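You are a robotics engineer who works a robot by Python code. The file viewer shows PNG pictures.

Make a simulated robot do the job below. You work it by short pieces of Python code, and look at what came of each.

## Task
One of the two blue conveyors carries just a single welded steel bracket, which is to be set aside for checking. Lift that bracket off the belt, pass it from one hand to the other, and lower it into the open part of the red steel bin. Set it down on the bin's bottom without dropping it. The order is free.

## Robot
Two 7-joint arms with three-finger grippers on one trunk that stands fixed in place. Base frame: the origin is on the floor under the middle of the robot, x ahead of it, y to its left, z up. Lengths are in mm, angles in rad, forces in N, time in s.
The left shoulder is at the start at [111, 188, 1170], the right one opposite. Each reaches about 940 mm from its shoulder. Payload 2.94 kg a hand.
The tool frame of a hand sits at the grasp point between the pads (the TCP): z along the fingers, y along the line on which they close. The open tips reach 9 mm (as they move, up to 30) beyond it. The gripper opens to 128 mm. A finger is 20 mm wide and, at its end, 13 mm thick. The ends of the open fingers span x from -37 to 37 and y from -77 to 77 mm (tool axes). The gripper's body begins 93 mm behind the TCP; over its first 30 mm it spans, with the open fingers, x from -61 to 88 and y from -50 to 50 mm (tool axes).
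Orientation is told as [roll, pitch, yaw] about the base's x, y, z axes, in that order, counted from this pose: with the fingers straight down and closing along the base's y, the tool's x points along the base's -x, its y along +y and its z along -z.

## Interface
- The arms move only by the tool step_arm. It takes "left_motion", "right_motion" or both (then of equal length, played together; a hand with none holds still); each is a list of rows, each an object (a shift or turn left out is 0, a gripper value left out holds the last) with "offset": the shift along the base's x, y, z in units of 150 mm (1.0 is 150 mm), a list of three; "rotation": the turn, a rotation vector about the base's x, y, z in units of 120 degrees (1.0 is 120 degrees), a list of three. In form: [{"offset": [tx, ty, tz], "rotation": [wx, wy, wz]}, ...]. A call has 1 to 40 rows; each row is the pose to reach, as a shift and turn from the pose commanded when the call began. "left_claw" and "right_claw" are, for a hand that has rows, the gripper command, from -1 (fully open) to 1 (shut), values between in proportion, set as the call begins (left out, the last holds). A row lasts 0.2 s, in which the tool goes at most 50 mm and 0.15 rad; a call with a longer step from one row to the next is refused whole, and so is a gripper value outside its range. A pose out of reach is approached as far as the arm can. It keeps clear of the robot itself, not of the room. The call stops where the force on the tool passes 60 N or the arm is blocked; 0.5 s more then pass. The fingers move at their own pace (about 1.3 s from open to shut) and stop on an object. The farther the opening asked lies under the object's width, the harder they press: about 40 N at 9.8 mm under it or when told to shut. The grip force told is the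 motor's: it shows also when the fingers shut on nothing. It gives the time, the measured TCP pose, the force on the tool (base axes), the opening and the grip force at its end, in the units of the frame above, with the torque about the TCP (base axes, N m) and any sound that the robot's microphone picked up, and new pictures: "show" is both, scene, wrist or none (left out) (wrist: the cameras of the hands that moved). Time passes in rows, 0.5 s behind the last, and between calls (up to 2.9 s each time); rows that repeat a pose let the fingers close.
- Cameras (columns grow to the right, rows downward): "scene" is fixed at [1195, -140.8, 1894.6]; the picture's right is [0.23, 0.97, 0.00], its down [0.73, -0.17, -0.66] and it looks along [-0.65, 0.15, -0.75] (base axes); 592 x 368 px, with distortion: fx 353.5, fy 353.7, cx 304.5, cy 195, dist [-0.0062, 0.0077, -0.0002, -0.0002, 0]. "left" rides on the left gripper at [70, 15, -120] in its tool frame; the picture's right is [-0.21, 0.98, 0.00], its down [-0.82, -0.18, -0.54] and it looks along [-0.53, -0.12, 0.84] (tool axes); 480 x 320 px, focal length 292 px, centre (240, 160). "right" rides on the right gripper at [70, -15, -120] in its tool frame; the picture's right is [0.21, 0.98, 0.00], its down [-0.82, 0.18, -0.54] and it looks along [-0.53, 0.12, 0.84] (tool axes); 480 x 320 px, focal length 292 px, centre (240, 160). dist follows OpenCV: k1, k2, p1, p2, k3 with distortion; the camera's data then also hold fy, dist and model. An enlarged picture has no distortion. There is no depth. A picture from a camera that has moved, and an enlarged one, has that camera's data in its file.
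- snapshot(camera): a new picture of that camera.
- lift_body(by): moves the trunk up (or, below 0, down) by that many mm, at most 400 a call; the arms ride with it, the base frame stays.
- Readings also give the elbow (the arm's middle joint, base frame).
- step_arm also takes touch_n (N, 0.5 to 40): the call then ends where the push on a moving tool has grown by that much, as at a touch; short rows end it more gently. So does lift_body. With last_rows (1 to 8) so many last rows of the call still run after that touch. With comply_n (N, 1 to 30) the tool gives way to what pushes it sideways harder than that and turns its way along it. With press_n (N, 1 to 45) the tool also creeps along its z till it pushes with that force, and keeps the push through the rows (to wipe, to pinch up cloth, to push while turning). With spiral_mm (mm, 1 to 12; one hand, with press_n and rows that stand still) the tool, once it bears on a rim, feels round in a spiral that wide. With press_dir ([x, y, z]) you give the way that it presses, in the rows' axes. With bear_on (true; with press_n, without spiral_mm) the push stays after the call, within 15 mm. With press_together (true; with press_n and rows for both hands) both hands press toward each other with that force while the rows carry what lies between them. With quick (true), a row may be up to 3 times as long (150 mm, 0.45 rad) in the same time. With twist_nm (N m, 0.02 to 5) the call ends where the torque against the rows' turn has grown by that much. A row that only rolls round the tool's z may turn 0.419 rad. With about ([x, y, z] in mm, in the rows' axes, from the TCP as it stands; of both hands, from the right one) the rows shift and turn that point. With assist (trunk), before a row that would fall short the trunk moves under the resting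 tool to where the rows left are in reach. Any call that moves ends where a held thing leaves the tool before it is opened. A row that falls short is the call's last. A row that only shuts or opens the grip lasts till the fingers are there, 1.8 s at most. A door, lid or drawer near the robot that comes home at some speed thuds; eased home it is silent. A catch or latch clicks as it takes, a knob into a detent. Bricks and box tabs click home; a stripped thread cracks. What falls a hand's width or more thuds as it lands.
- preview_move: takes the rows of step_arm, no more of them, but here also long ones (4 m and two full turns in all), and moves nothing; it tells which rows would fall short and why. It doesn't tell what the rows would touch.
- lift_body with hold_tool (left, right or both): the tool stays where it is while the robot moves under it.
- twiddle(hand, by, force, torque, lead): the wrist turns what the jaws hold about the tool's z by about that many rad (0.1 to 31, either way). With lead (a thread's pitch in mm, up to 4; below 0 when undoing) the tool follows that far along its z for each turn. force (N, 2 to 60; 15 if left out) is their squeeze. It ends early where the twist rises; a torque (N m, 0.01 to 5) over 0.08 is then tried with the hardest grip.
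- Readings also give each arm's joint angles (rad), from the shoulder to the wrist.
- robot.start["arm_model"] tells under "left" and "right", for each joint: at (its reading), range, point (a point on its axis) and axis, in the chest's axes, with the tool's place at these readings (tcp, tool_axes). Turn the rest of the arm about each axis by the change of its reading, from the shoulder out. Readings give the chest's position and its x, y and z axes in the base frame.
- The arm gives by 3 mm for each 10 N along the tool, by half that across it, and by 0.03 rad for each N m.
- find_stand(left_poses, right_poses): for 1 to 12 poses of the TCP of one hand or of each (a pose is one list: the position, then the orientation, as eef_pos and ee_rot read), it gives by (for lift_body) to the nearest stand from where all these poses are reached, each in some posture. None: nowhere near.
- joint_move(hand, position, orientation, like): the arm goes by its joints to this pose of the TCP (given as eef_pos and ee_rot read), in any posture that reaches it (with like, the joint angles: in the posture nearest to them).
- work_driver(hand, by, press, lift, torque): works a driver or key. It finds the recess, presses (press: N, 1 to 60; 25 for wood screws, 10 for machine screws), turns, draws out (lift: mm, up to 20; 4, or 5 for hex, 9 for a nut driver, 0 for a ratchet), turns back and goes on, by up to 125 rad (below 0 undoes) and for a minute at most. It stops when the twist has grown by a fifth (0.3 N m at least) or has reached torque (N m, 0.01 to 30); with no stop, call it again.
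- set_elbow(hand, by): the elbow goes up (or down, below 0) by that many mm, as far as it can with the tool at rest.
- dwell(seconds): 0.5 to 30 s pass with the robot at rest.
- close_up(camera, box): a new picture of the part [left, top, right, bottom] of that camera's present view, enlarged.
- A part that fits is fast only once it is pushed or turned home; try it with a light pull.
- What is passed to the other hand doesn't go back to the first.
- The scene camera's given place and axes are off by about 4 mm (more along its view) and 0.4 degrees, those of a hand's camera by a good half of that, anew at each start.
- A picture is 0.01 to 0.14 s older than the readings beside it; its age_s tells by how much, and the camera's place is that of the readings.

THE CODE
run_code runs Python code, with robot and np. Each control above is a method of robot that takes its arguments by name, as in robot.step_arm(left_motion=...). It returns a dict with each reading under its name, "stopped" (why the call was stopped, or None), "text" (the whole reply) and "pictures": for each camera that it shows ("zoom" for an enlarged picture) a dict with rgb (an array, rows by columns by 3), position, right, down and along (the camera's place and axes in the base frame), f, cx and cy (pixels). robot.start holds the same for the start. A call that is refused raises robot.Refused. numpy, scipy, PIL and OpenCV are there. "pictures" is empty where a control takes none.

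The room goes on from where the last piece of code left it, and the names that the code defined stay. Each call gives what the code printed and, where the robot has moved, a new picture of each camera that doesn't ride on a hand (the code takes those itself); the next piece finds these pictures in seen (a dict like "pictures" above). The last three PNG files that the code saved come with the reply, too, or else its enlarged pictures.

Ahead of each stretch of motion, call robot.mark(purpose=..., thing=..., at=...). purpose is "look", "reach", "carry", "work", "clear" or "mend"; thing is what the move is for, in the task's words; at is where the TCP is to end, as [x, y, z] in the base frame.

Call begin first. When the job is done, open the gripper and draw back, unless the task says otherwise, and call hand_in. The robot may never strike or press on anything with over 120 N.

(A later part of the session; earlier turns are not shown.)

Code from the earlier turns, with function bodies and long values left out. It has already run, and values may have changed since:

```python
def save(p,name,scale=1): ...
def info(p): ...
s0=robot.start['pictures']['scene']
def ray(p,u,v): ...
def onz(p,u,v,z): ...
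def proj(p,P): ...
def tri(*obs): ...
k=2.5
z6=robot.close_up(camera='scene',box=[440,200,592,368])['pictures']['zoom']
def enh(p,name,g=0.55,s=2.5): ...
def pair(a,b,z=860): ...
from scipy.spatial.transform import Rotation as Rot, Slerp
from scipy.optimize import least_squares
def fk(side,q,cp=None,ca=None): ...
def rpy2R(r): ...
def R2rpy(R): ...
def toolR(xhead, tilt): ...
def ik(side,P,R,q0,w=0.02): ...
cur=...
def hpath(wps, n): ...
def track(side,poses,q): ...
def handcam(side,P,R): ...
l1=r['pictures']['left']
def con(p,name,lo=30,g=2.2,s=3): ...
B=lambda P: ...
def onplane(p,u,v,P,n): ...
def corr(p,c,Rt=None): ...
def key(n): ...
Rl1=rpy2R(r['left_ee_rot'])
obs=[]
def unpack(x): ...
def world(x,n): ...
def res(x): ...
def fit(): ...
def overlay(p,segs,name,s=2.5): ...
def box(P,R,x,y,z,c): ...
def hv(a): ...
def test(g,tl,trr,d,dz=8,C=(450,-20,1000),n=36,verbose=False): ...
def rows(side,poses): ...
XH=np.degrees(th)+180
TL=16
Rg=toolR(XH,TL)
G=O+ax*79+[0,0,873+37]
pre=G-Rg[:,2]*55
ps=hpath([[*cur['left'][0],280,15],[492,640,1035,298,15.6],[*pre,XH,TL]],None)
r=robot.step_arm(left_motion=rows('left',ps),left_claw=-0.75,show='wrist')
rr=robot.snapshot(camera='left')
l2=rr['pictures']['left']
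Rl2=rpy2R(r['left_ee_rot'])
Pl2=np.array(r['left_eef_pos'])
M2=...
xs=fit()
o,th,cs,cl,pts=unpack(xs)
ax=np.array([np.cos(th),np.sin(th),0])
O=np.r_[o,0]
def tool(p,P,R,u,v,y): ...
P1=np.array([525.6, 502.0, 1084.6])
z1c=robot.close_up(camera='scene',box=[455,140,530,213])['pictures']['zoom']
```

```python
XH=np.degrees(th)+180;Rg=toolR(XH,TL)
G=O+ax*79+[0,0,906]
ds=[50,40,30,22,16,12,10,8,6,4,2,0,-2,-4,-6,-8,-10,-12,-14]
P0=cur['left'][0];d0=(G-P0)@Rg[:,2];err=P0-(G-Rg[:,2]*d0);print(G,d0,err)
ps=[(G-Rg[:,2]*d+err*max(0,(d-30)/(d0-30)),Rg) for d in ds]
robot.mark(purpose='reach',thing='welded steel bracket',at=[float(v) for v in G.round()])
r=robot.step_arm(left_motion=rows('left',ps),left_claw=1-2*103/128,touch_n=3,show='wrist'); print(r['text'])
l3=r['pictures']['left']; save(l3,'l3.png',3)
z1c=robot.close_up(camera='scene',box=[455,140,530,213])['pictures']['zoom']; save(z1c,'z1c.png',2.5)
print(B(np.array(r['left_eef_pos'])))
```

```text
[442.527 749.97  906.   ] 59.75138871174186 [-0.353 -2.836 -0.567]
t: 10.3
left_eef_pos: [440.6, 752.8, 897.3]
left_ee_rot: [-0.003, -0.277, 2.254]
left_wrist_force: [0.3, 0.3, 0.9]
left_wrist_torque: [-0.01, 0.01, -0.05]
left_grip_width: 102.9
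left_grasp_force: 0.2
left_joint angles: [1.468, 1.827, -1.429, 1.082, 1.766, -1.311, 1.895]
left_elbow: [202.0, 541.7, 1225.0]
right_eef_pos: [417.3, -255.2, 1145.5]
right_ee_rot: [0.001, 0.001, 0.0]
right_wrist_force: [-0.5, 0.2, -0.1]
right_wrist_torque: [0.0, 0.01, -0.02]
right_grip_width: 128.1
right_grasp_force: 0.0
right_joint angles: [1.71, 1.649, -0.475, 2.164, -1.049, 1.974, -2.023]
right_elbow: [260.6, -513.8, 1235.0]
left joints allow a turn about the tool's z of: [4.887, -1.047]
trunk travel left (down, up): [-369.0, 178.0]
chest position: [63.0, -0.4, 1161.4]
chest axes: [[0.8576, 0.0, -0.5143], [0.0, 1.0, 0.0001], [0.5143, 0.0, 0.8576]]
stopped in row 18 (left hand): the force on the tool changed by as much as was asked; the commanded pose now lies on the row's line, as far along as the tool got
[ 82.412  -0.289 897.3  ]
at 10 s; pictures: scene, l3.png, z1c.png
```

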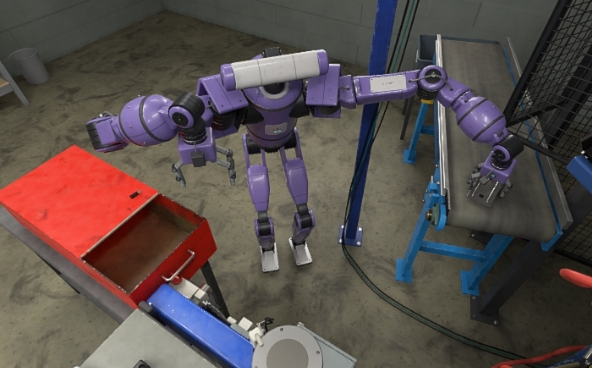

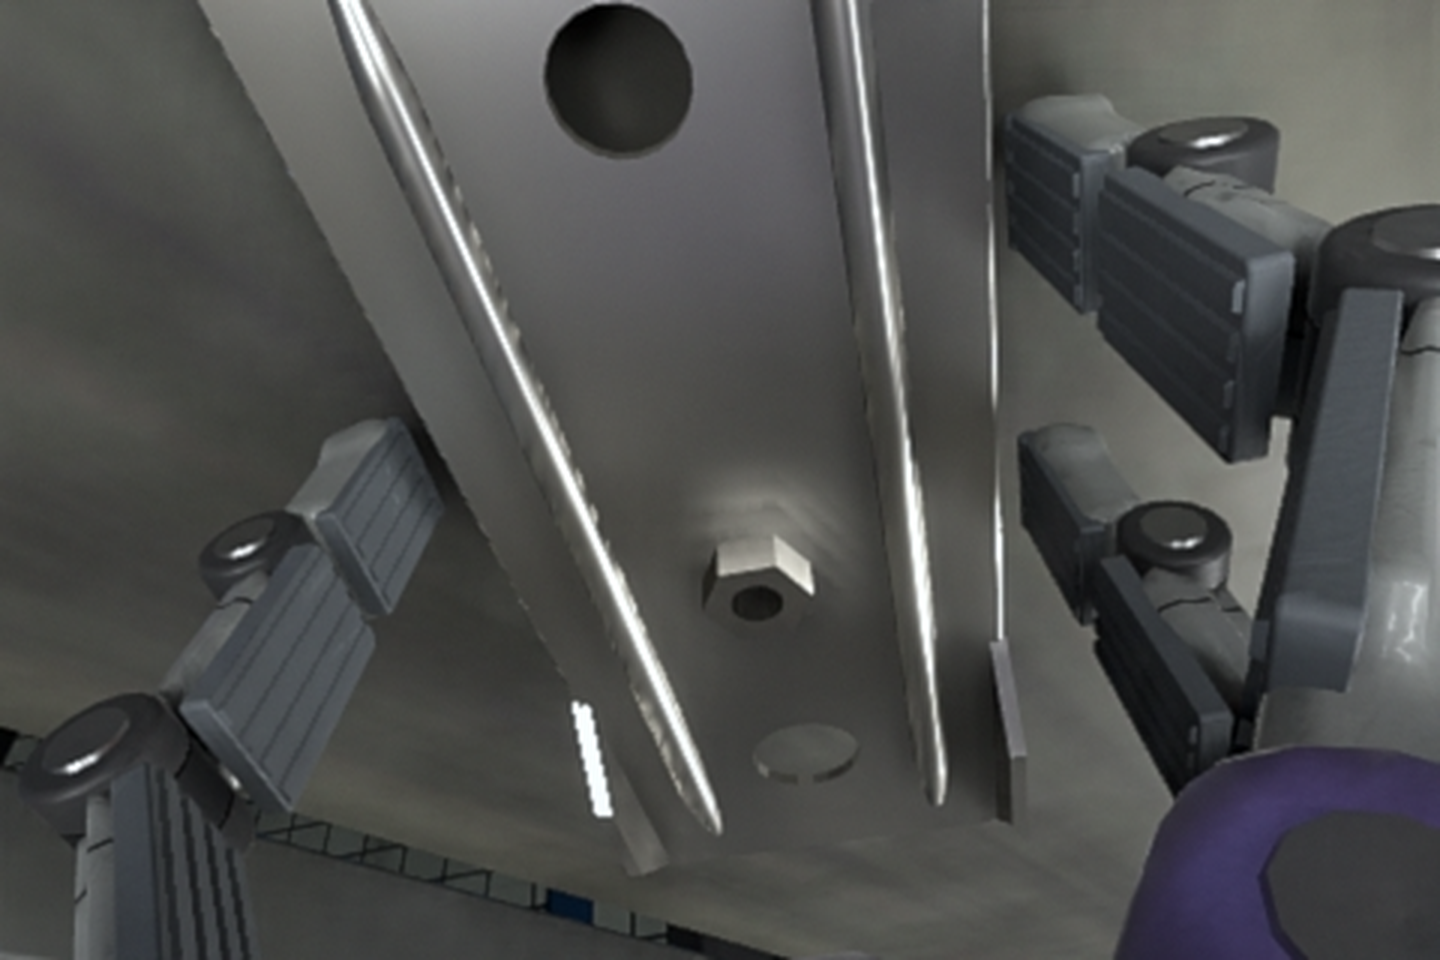

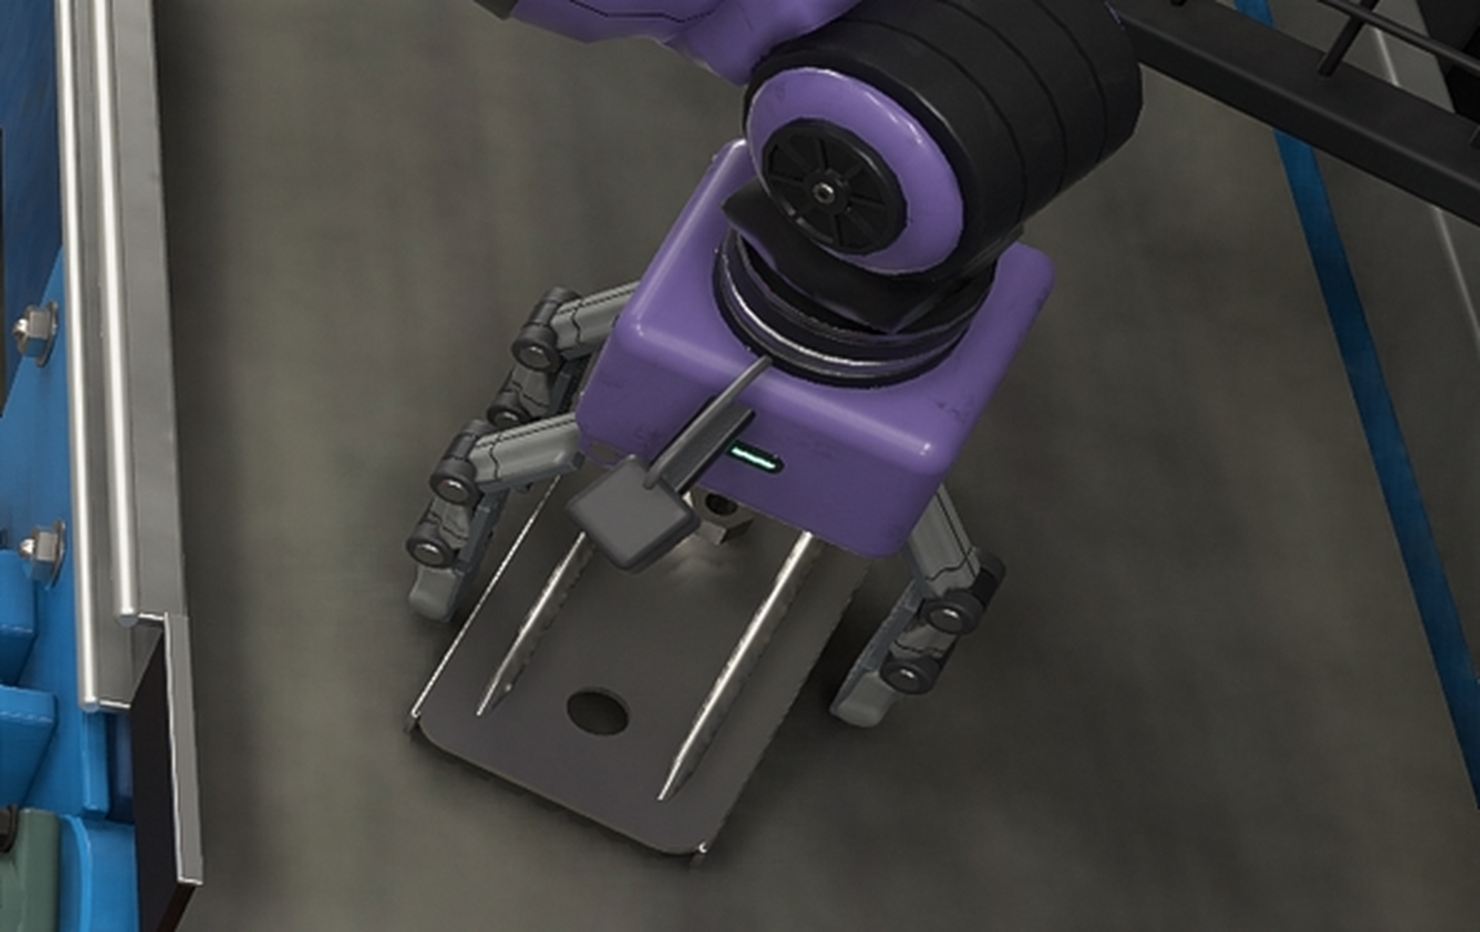

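```python
Pl3=np.array(r['left_eef_pos']);Rl3=rpy2R(r['left_ee_rot'])
for u,v,y in [(1008,115,51.5),(1010,245,51.5),(1019,435,51.5),(1021,525,51.5),(400,425,-51.5),(445,508,-51.5)]: print(tool(l3,Pl3,Rl3,u,v,y))
cur['left']=(G+Rg[:,2]*((Pl3-G)@Rg[:,2]),Rg)
P0=cur['left'][0]
ps=[(P0-Rg[:,2]*d,Rg) for d in (2.5,4.3,4.3,4.3)]
robot.mark(purpose='reach',thing='welded steel bracket',at=[float(v) for v in ps[-1][0].round()])
r=robot.step_arm(left_motion=rows('left',ps),left_claw=1,show='wrist'); print(r['text'])
cur['left']=ps[-1]
l4=r['pictures']['left']; save(l4,'l4.png',3)
Pl4=np.array(r['left_eef_pos']);Rl4=rpy2R(r['left_ee_rot'])
z1c=robot.close_up(camera='scene',box=[455,140,530,213])['pictures']['zoom']; save(z1c,'z1c.png',2.5)
```

```text
[37.305 51.5   13.133]
[17.619 51.5   15.085]
[-16.737  51.5    14.541]
[-37.549  51.5    15.861]
[ 10.261 -51.5    10.365]
[ -8.405 -51.5    12.103]
t: 11.5
left_eef_pos: [442.4, 752.8, 901.8]
left_ee_rot: [-0.001, -0.278, 2.252]
left_wrist_force: [1.3, -1.9, 2.7]
left_mean force: [-0.46, -0.42, 1.52]
left_wrist_torque: [0.27, -0.22, -0.22]
left_grip_width: 88.1
left_grasp_force: 39.3
left_joint angles: [1.473, 1.829, -1.422, 1.08, 1.761, -1.326, 1.894]
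left_elbow: [205.1, 538.0, 1223.6]
right_eef_pos: [417.2, -255.2, 1145.5]
right_ee_rot: [0.001, 0.001, 0.0]
right_wrist_force: [-0.7, -0.1, 0.0]
right_mean force: [0.12, 0.21, -0.43]
right_wrist_torque: [0.02, -0.03, 0.0]
right_grip_width: 128.1
right_grasp_force: 0.0
right_joint angles: [1.71, 1.649, -0.475, 2.164, -1.049, 1.974, -2.023]
right_elbow: [260.6, -513.8, 1235.0]
left joints allow a turn about the tool's z of: [4.887, -1.047]
trunk travel left (down, up): [-369.0, 178.0]
chest position: [62.9, -0.5, 1161.5]
chest axes: [[0.8576, 0.0001, -0.5143], [0.0, 1.0, 0.0002], [0.5143, -0.0002, 0.8576]]
at 12 s; pictures: scene, l4.png, z1c.png
```

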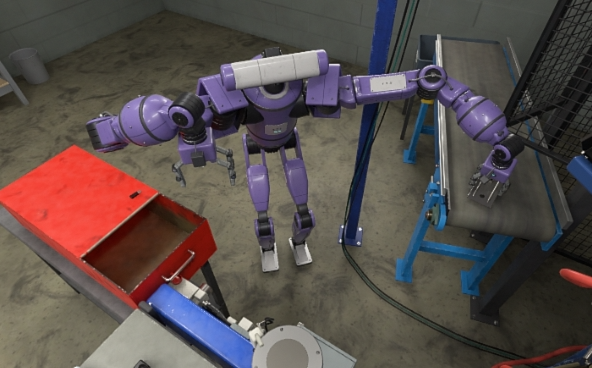

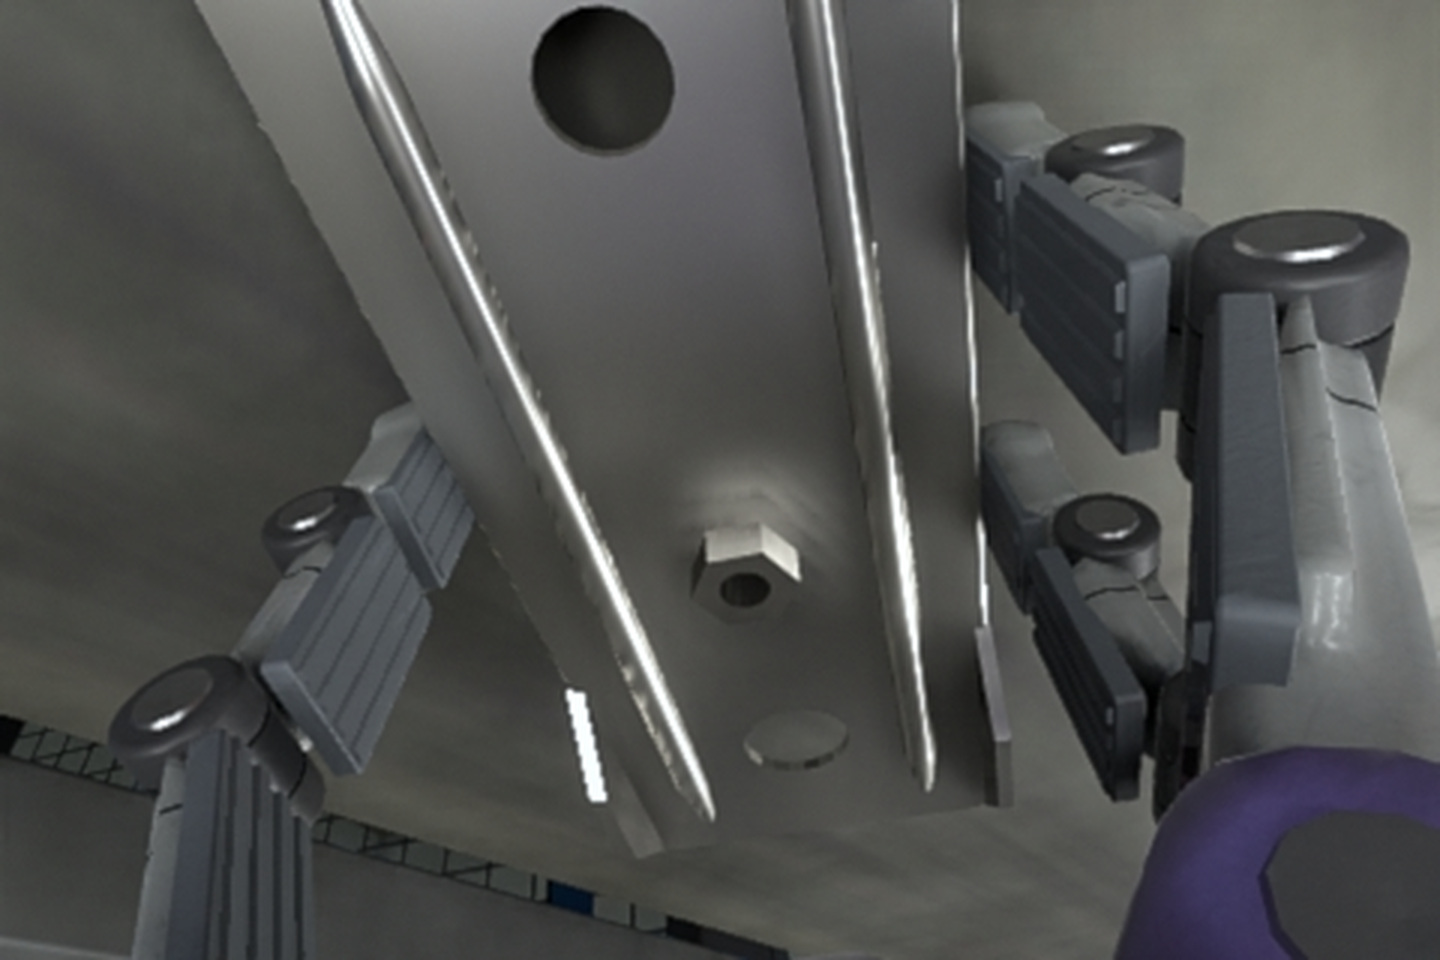

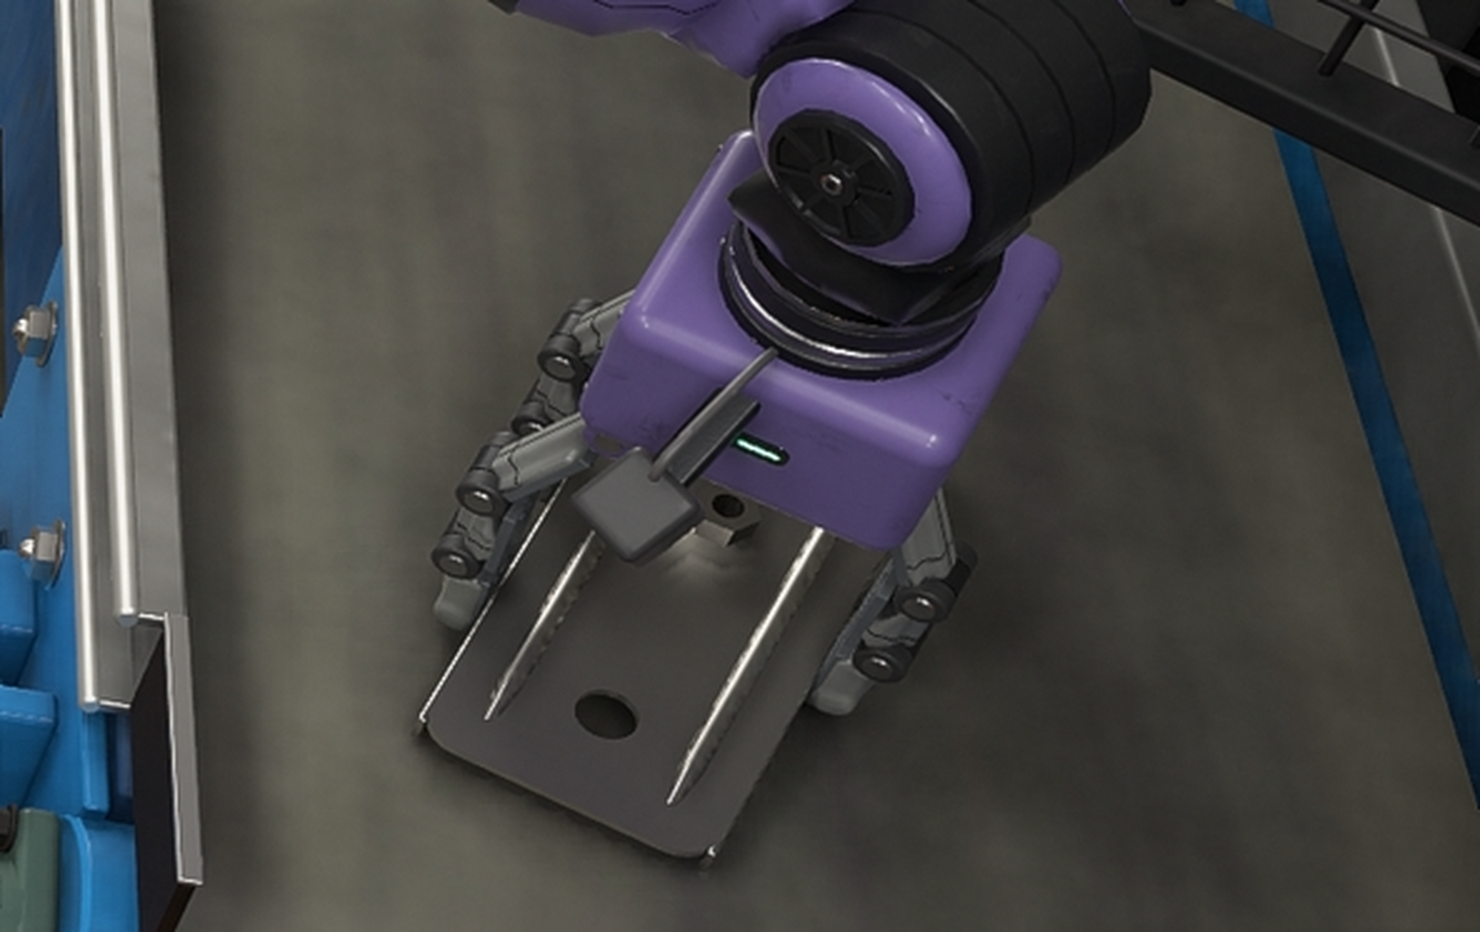

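```python
P0=cur['left'][0]
ps=[(P0+np.array([0.1*d*d/70,-0.3*d*d/70,d]),Rg) for d in (4,12,25,45,70)]
robot.mark(purpose='carry',thing='welded steel bracket',at=[450,0,1000])
r=robot.step_arm(left_motion=rows('left',ps),show='wrist'); print(r['text'])
cur['left']=ps[-1]
l5=r['pictures']['left']; save(l5,'l5.png',3)
```

```text
t: 13.0
left_eef_pos: [447.9, 730.1, 972.0]
left_ee_rot: [0.001, -0.275, 2.251]
left_wrist_force: [-0.2, 0.0, -4.5]
left_wrist_torque: [-0.14, -0.07, 0.0]
left_grip_width: 88.1
left_grasp_force: 39.6
left_joint angles: [1.557, 1.897, -1.316, 1.159, 1.689, -1.497, 1.932]
left_elbow: [184.3, 539.3, 1245.6]
right_eef_pos: [417.7, -254.6, 1145.5]
right_ee_rot: [-0.001, 0.001, 0.0]
right_wrist_force: [0.3, -0.3, -0.3]
right_wrist_torque: [0.01, -0.01, -0.01]
right_grip_width: 128.1
right_grasp_force: 0.0
right_joint angles: [1.71, 1.649, -0.476, 2.164, -1.049, 1.974, -2.023]
right_elbow: [258.9, -517.4, 1236.2]
left joints allow a turn about the tool's z of: [4.887, -1.047]
trunk travel left (down, up): [-369.0, 178.0]
chest position: [62.3, 1.2, 1160.6]
chest axes: [[0.8574, -0.0002, -0.5146], [0.0, 1.0, -0.0004], [0.5146, 0.0003, 0.8574]]
at 13 s; pictures: scene, l5.png
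```

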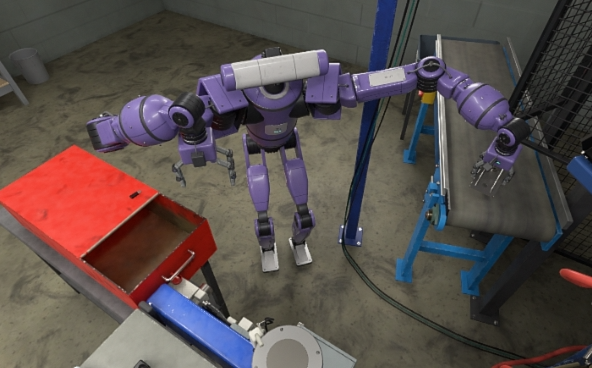

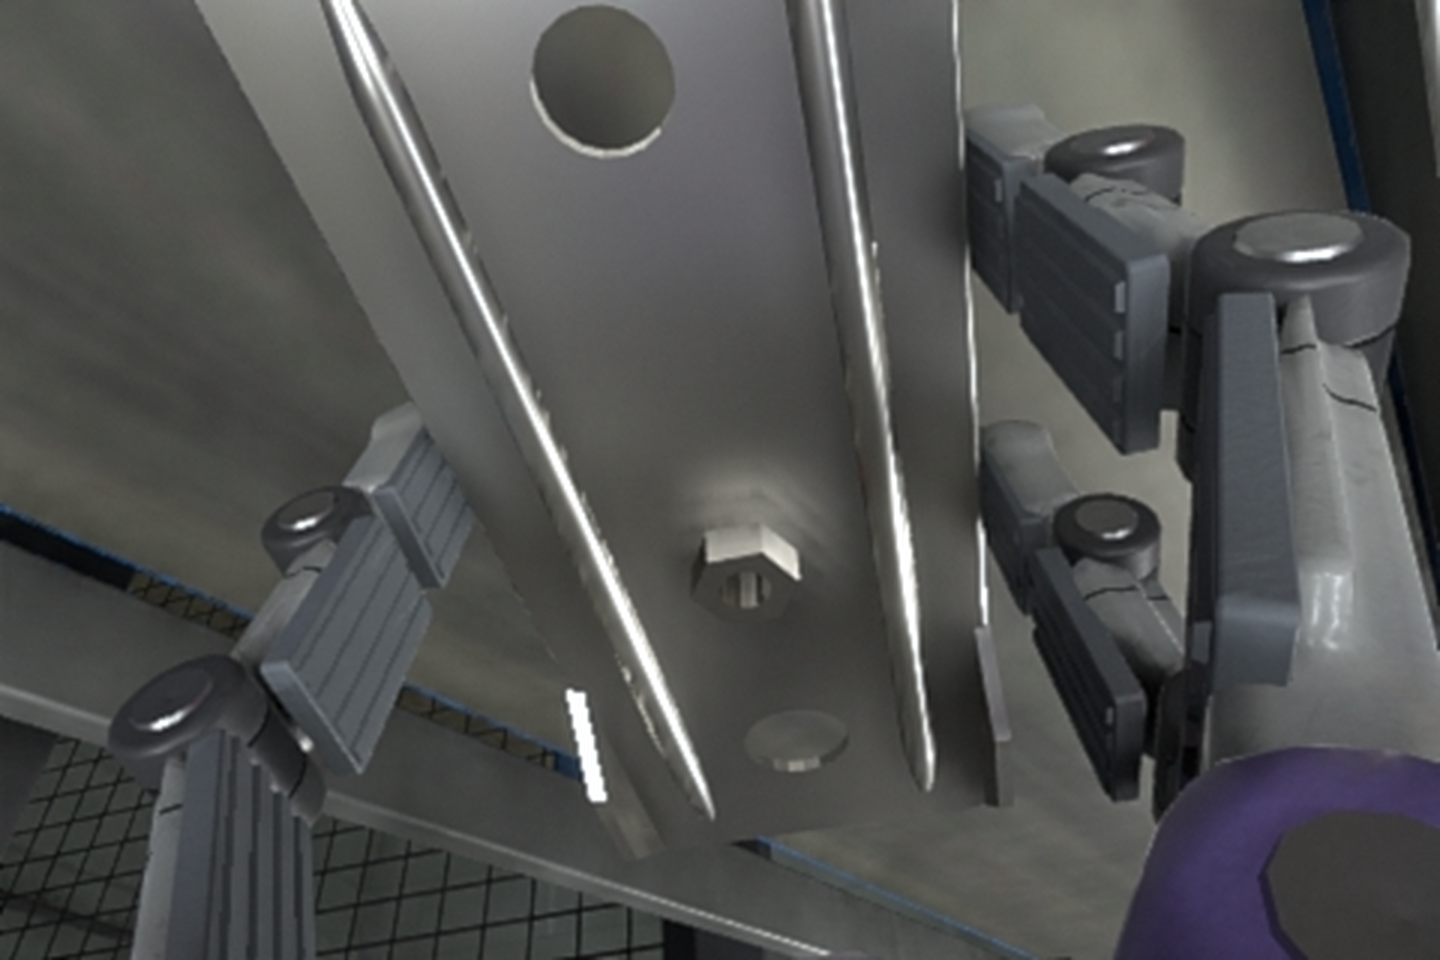

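```python
from scipy.spatial import cKDTree
def boxpts(x,y,z,st=6):
    g=[np.linspace(a,b,max(2,int(abs(b-a)/st)+1)) for a,b in (x,y,z)]
    P=np.array(np.meshgrid(*g)).reshape(3,-1).T
    m=np.zeros(len(P),bool)
    for i,(a,b) in enumerate((x,y,z)): m|=np.isclose(P[:,i],a)|np.isclose(P[:,i],b)
    return P[m]
def handpts(side,w):
    s=1 if side=='left' else -1;h=w/2
    return np.vstack([boxpts((-44,44),(-50,50),(-160,-93)),boxpts((-61,-44),(-19,19),(-150,-96)),boxpts((55,95),(15*s-18,15*s+18),(-148,-110)),
      boxpts((17,37),(h,h+22),(-70,21)),boxpts((-37,-17),(h,h+22),(-70,21)),boxpts((-10,10),(-h-22,-h),(-70,21)),boxpts((-52,52),(-52,52),(-285,-160),10)])
brk=np.vstack([boxpts((0,214),(-45,45),(0,45)),boxpts((144,214),(-45,45),(0,56))])
def bframe(g): return np.column_stack([hv(g),hv(g+90),[0,0,1]])
sL,hL=81.,32.
brkL=(brk-[sL,0,hL])@bframe(XH-180).T@Rg
g=-60;TR=8
PL=np.array([455,10,1000.]);RL=toolR(g+180,TL)
PR=PL+hv(g)*(179-sL)+[0,0,37-hL];RR=toolR(g,TR)
preR=PR+hv(g)*65+[0,0,35]
def ease(ps,start,n):
    # resample with gentle start and end
    allp=[start]+ps;t=np.linspace(0,1,len(allp))
    v=np.minimum(1,np.minimum(np.arange(1,n+1)/3,np.arange(n,0,-1)/4));u=np.clip(np.cumsum(v)/v.sum(),0,1)
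    Pp=np.array([p for p,_ in allp]);S=Slerp(t,Rot.from_matrix([R for _,R in allp]))
    return [(np.array([np.interp(x,t,Pp[:,i]) for i in range(3)]),S(x).as_matrix()) for x in u]
n=33
pl=ease(hpath([[*cur['left'][0],XH,TL],[485,590,1010,282,TL],[500,300,1010,205,TL],[*PL,g+180,TL]],100),cur['left'],n)
pr=ease(hpath([[*cur['right'][0],180,0],[480,-225,1085,55,4],[*preR,g,TR]],100),cur['right'],n)
def gap(L,Rr_,wl=88,wr=116,wb=True):
    a=np.vstack([handpts('left',wl)]+([brkL] if wb else []))@L[1].T+L[0];b=handpts('right',wr)@Rr_[1].T+Rr_[0]
    return cKDTree(a).query(b)[0].min()
print([round(gap(a,b)) for a,b in zip(pl,pr)], gap((PL,RL),(PR,RR),wr=89,wb=False))
def steps(ps,s):
    a=[s]+ps;return max(np.linalg.norm(x[0]-y[0]) for x,y in zip(a,a[1:])),max(Rot.from_matrix(x[1]@y[1].T).magnitude() for x,y in zip(a,a[1:]))
print(steps(pl,cur['left']),steps(pr,cur['right']),PR,preR)
print(robot.preview_move(left_motion=rows('left',pl),right_motion=rows('right',pr))['text'])
for z in (800,950,1100): print('hose',onz(s0,560,272,z),'blue',onz(s0,568,167,z))
print(tri((z6,1170/k,400/k),(l1,395/3,350/3)))
```

```text
[763, 738, 699, 663, 632, 605, 583, 562, 529, 491, 457, 428, 404, 380, 362, 351, 346, 345, 340, 321, 291, 264, 237, 211, 174, 131, 87, 50, 40, 36, 29, 22, 13] 18.78624240589789
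(np.float64(36.133247085368964), 0.10843637325601166) (np.float64(9.55219649607221), 0.13741371644849615) [ 504.    -74.87 1005.  ] [ 536.5   -131.162 1040.   ]
every row is in reach
hose [800.711 863.61  800.   ] blue [ 356.327 1263.274  800.   ]
hose [854.743 725.969 950.   ] blue [ 471.256 1070.865  950.   ]
hose [ 908.775  588.328 1100.   ] blue [ 586.185  878.455 1100.   ]
(array([768.855, 867.417, 693.587]), [69.2, 69.2])
at 13 s; pictures: scene
```

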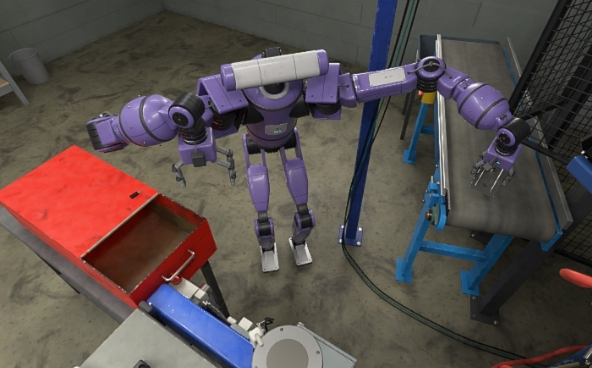

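```python
preR=PR+hv(g)*65+[0,0,45]
n=32
pl=ease(hpath([[*cur['left'][0],XH,TL],[485,590,1010,282,TL],[500,300,1010,205,TL],[*PL,g+180,TL]],100),cur['left'],n)
pr=ease(hpath([[*cur['right'][0],180,0],[480,-215,1095,55,4],[*preR,g,TR]],100),cur['right'],n)
print(steps(pl,cur['left']),steps(pr,cur['right']))
robot.mark(purpose='carry',thing='welded steel bracket',at=[float(v) for v in PL])
r=robot.step_arm(left_motion=rows('left',pl),right_motion=rows('right',pr),right_claw=1-2*112/128,show='wrist'); print(r['text'])
cur['left']=pl[-1];cur['right']=pr[-1]
l6=robot.snapshot(camera='left')['pictures']['left']; save(l6,'l6.png',3)
r6=robot.snapshot(camera='right')['pictures']['right']; save(r6,'r6.png',3)
z10=robot.close_up(camera='scene',box=[230,130,350,225])['pictures']['zoom']; save(z10,'z10.png',2.5)
```

```text
(np.float64(37.35370857408625), 0.11211218251892717) (np.float64(8.822888929196536), 0.14207179819880553)
t: 19.8
left_eef_pos: [455.0, 11.7, 998.6]
left_ee_rot: [-0.002, -0.277, -1.05]
left_wrist_force: [-0.7, -0.2, -4.6]
left_wrist_torque: [0.12, 0.08, 0.0]
left_grip_width: 88.1
left_grasp_force: 40.2
left_joint angles: [1.639, 0.965, -0.698, 2.297, 1.499, -1.738, 0.555]
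left_elbow: [420.1, 378.1, 1094.7]
right_eef_pos: [537.4, -131.4, 1050.0]
right_ee_rot: [-0.003, -0.144, 2.092]
right_wrist_force: [0.3, -0.5, 0.1]
right_wrist_torque: [-0.02, -0.01, -0.02]
right_grip_width: 112.0
right_grasp_force: 0.0
right_joint angles: [2.03, 1.318, -1.141, 1.901, -1.223, 1.632, 2.14]
right_elbow: [368.0, -441.9, 1227.9]
left joints allow a turn about the tool's z of: [3.491, -2.443]
right joints allow a turn about the tool's z of: [0.349, -5.236]
trunk travel left (down, up): [-369.0, 178.0]
chest position: [62.3, 0.8, 1160.3]
chest axes: [[0.8572, 0.0, -0.5149], [0.0, 1.0, 0.0], [0.5149, 0.0, 0.8572]]
at 20 s; pictures: scene, l6.png, r6.png, z10.png
```

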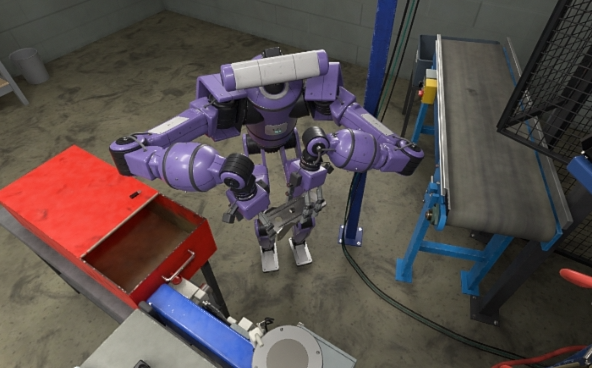

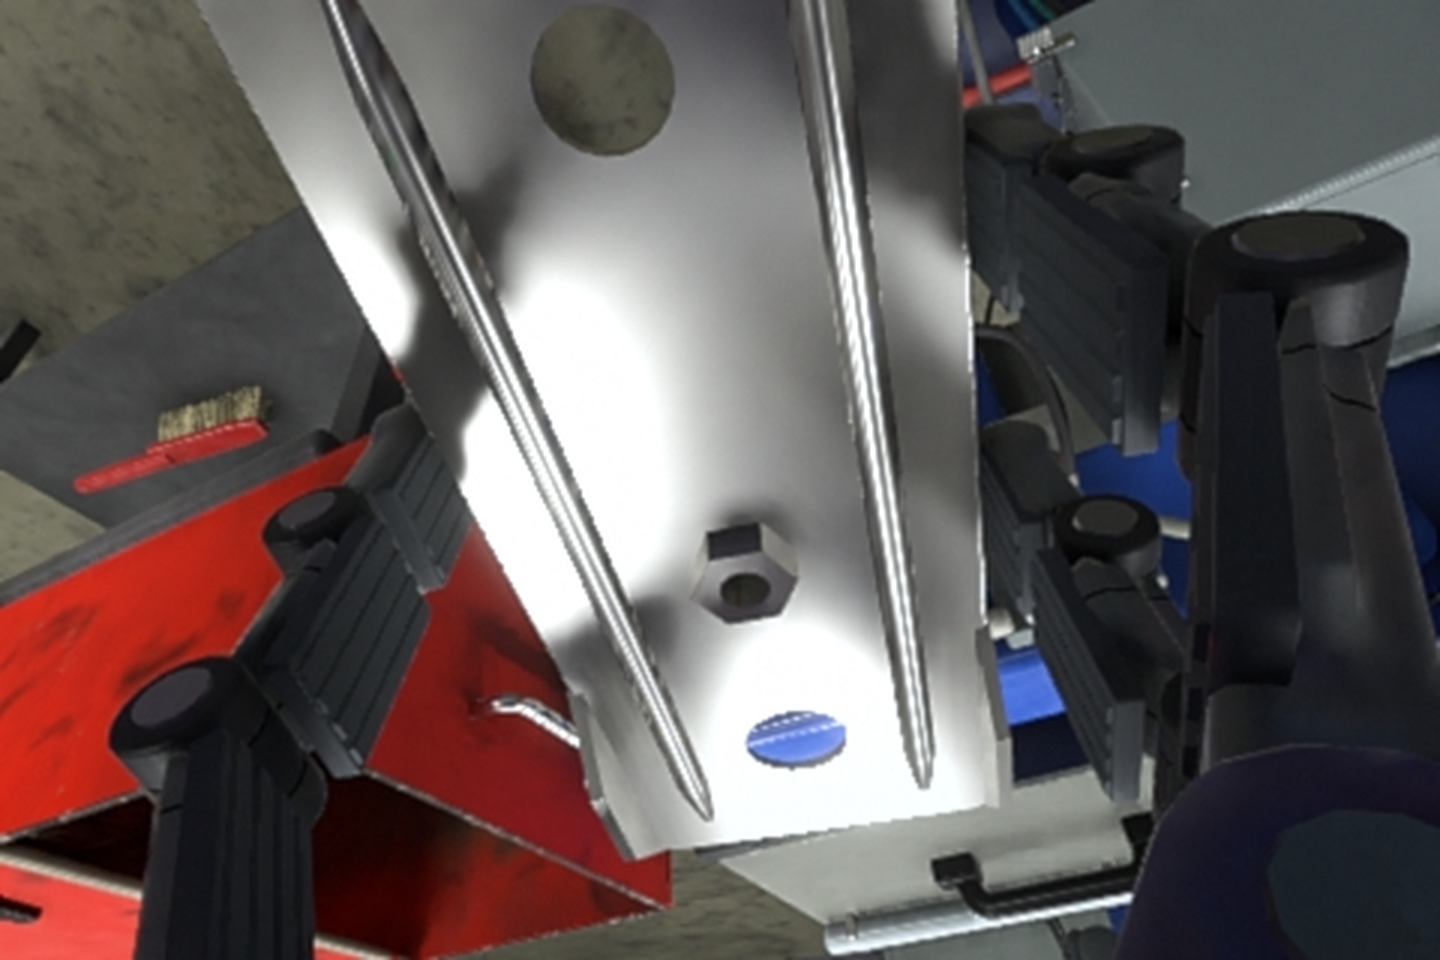

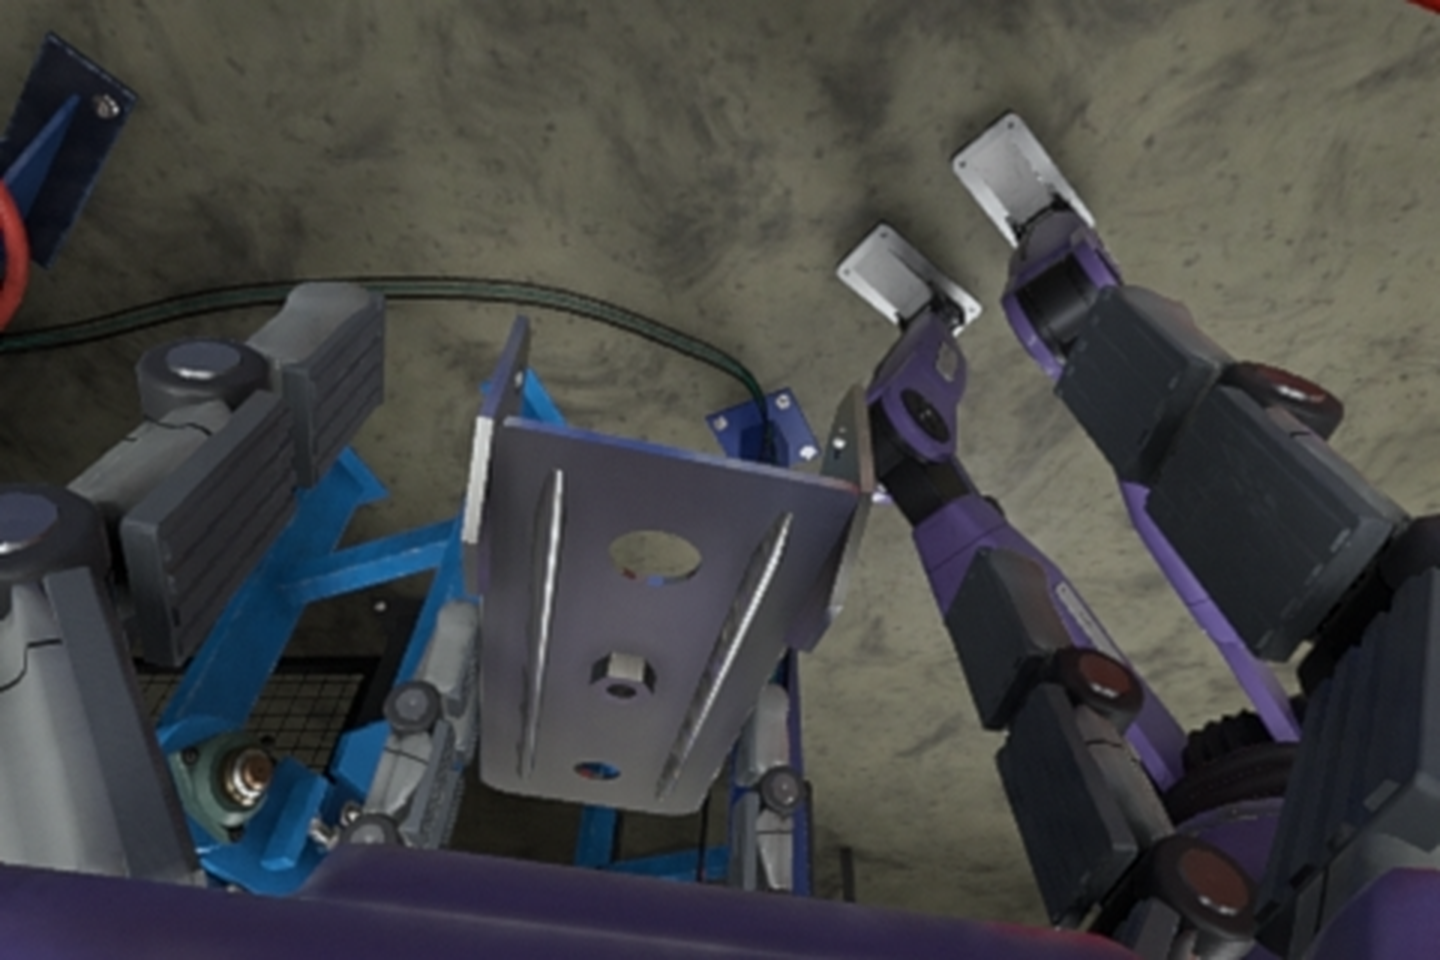

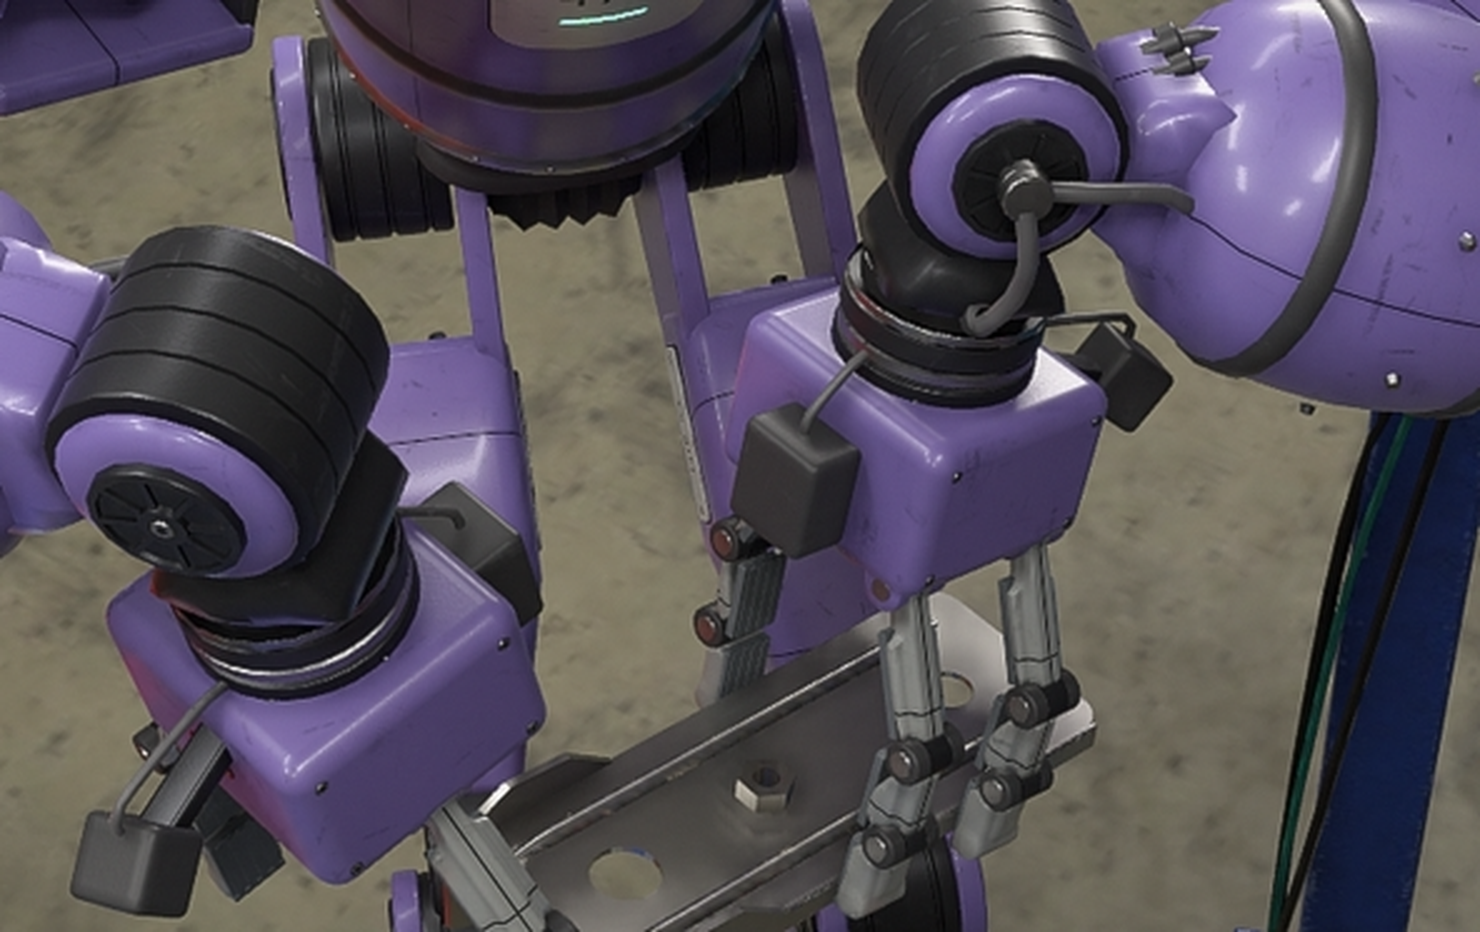

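```python
def model(n):
    b,sg=key(n);s,w,h=pts[b];return np.array([s,sg*w,h-870.])
def fitpose(ob,P0,R0_):
    def f(x):
        R=Rot.from_rotvec(x[3:]).as_matrix()@R0_
        return np.concatenate([proj(p,P0+x[:3]+R@model(n))-np.array(uv) for p,n,uv in ob])
    s=least_squares(f,np.zeros(6));return P0+s.x[:3],Rot.from_rotvec(s.x[3:]).as_matrix()@R0_,np.sqrt(np.mean(s.fun**2))
Pl6=np.array(r['left_eef_pos']);Rl6=rpy2R(r['left_ee_rot']);Pr6=np.array(r['right_eef_pos']);Rr6=rpy2R(r['right_ee_rot'])
Rb0=bframe(g);Pb0=Pl6-Rb0@[sL,0,hL]
obR=[(r6,n,np.array(uv)/3) for n,uv in {'h2':(655,558),'h1':(597,771),'nut':(621,691),'ribLf':(558,470),'ribRf':(791,514),'ribLn':(527,778),'ribRn':(660,797),'farL':(505,428),'farR':(858,492)}.items()]
obL=[(corr(l6,cl,Rl6),n,np.array(uv)/3) for n,uv in {'h1':(603,80),'h2':(796,739),'nut':(745,590),'ribLf':(927,790),'ribRf':(711,821),'lugLa':(983,627),'lugRa':(574,690),'lugLb':(1001,740),'lugRb':(598,800)}.items()]
obS=[(corr(z10,cs),n,np.array(uv)/k) for n,uv in {'h2':(626,875),'nut':(767,776)}.items()]
for nm,ob in (('R',obR),('L',obL),('all',obR+obL+obS)):
    Pb,Rb,e=fitpose(ob,Pb0,Rb0)
    print(nm,e,'rot',np.degrees(Rot.from_matrix(Rb0.T@Rb).as_rotvec()),'left tcp',Rb.T@(Pl6-Pb),'right tcp',Rb.T@(Pr6-Pb),'PR',Rb.T@(PR-Pb))
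Pb,Rb,e=fitpose(obR,Pb0,Rb0)
for u,v,w in [(522,318,43.2),(858,385,-43.2)]: print(Rb.T@(onplane(r6,u/3,v/3,Pb+Rb[:,1]*w,Rb[:,1])-Pb))
z10=robot.close_up(camera='scene',box=[245,175,335,240])['pictures']['zoom']; save(z10,'z10.png',2.5)
```

```text
R 2.5631240876948556 rot [ 0.228  0.36  -0.43 ] left tcp [89.757  0.435 39.191] right tcp [254.554   1.689  91.626] PR [189.19    0.358  46.218]
L 0.5249766702948371 rot [-0.281 -0.542  0.156] left tcp [81.752  2.565 30.119] right tcp [247.357   1.678  79.953] PR [181.277   1.415  35.574]
all 2.6196658978188205 rot [-0.118 -1.017  0.26 ] left tcp [80.298  2.091 31.93 ] right tcp [246.309   1.047  80.389] PR [179.863   0.778  36.561]
[226.227  43.2    18.147]
[219.301 -43.2     6.309]
at 20 s; pictures: z10.png
```

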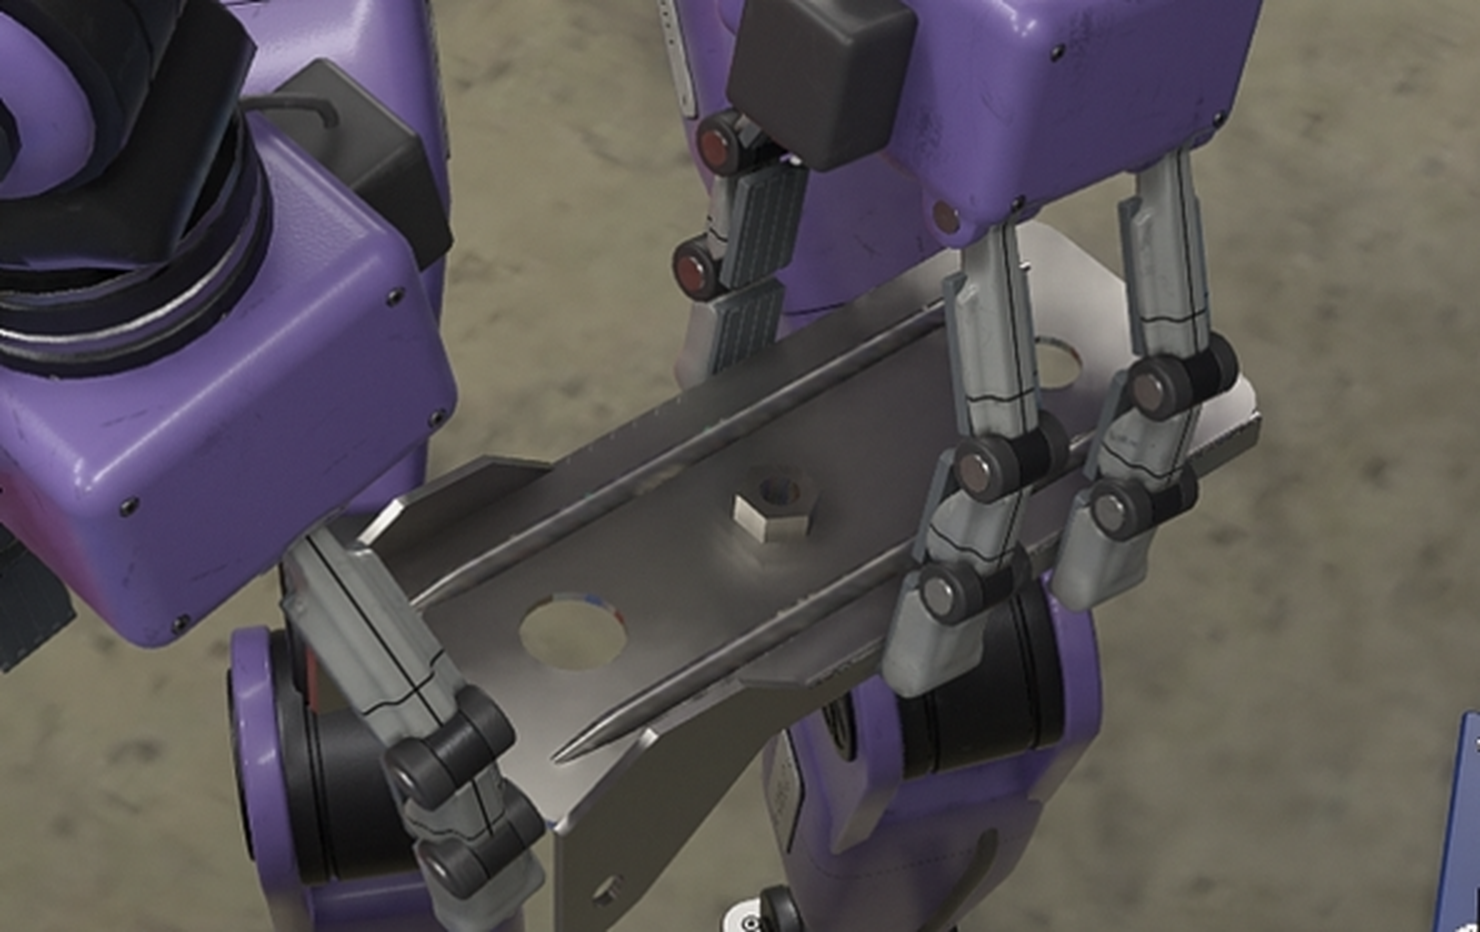

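```python
PR2=PR-hv(g+90)*1.2+[0,0,-1.5]
pr=ease(hpath([[*cur['right'][0],g,TR],[*(PR2+hv(g)*25+[0,0,10]),g,TR],[*PR2,g,TR]],50),cur['right'],7)
robot.mark(purpose='reach',thing='welded steel bracket',at=[float(v) for v in PR2.round()])
r=robot.step_arm(right_motion=rows('right',pr),right_claw=1-2*104/128,show='wrist'); print(r['text'])
cur['right']=pr[-1]
r7=r['pictures']['right']; save(r7,'r7.png',3)
z10=robot.close_up(camera='scene',box=[235,140,345,240])['pictures']['zoom']; save(z10,'z10.png',2.5)
```

```text
t: 21.6
left_eef_pos: [455.0, 11.8, 998.7]
left_ee_rot: [-0.004, -0.275, -1.049]
left_wrist_force: [0.9, 1.0, -5.7]
left_wrist_torque: [0.11, 0.08, -0.01]
left_grip_width: 88.1
left_grasp_force: 39.7
left_joint angles: [1.634, 0.965, -0.7, 2.297, 1.494, -1.735, 0.553]
left_elbow: [413.8, 380.4, 1095.1]
right_eef_pos: [500.8, -75.7, 1003.0]
right_ee_rot: [-0.001, -0.144, 2.092]
right_wrist_force: [0.5, -0.8, 0.4]
right_wrist_torque: [-0.01, -0.02, -0.02]
right_grip_width: 104.0
right_grasp_force: 0.0
right_joint angles: [1.998, 1.223, -1.192, 2.033, -1.3, 1.522, 2.327]
right_elbow: [393.2, -416.2, 1216.3]
right joints allow a turn about the tool's z of: [0.524, -5.411]
trunk travel left (down, up): [-369.0, 178.0]
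chest position: [61.6, -1.0, 1162.9]
chest axes: [[0.8583, 0.0, -0.5132], [0.0, 1.0, 0.0001], [0.5132, 0.0, 0.8583]]
at 22 s; pictures: scene, r7.png, z10.png
```

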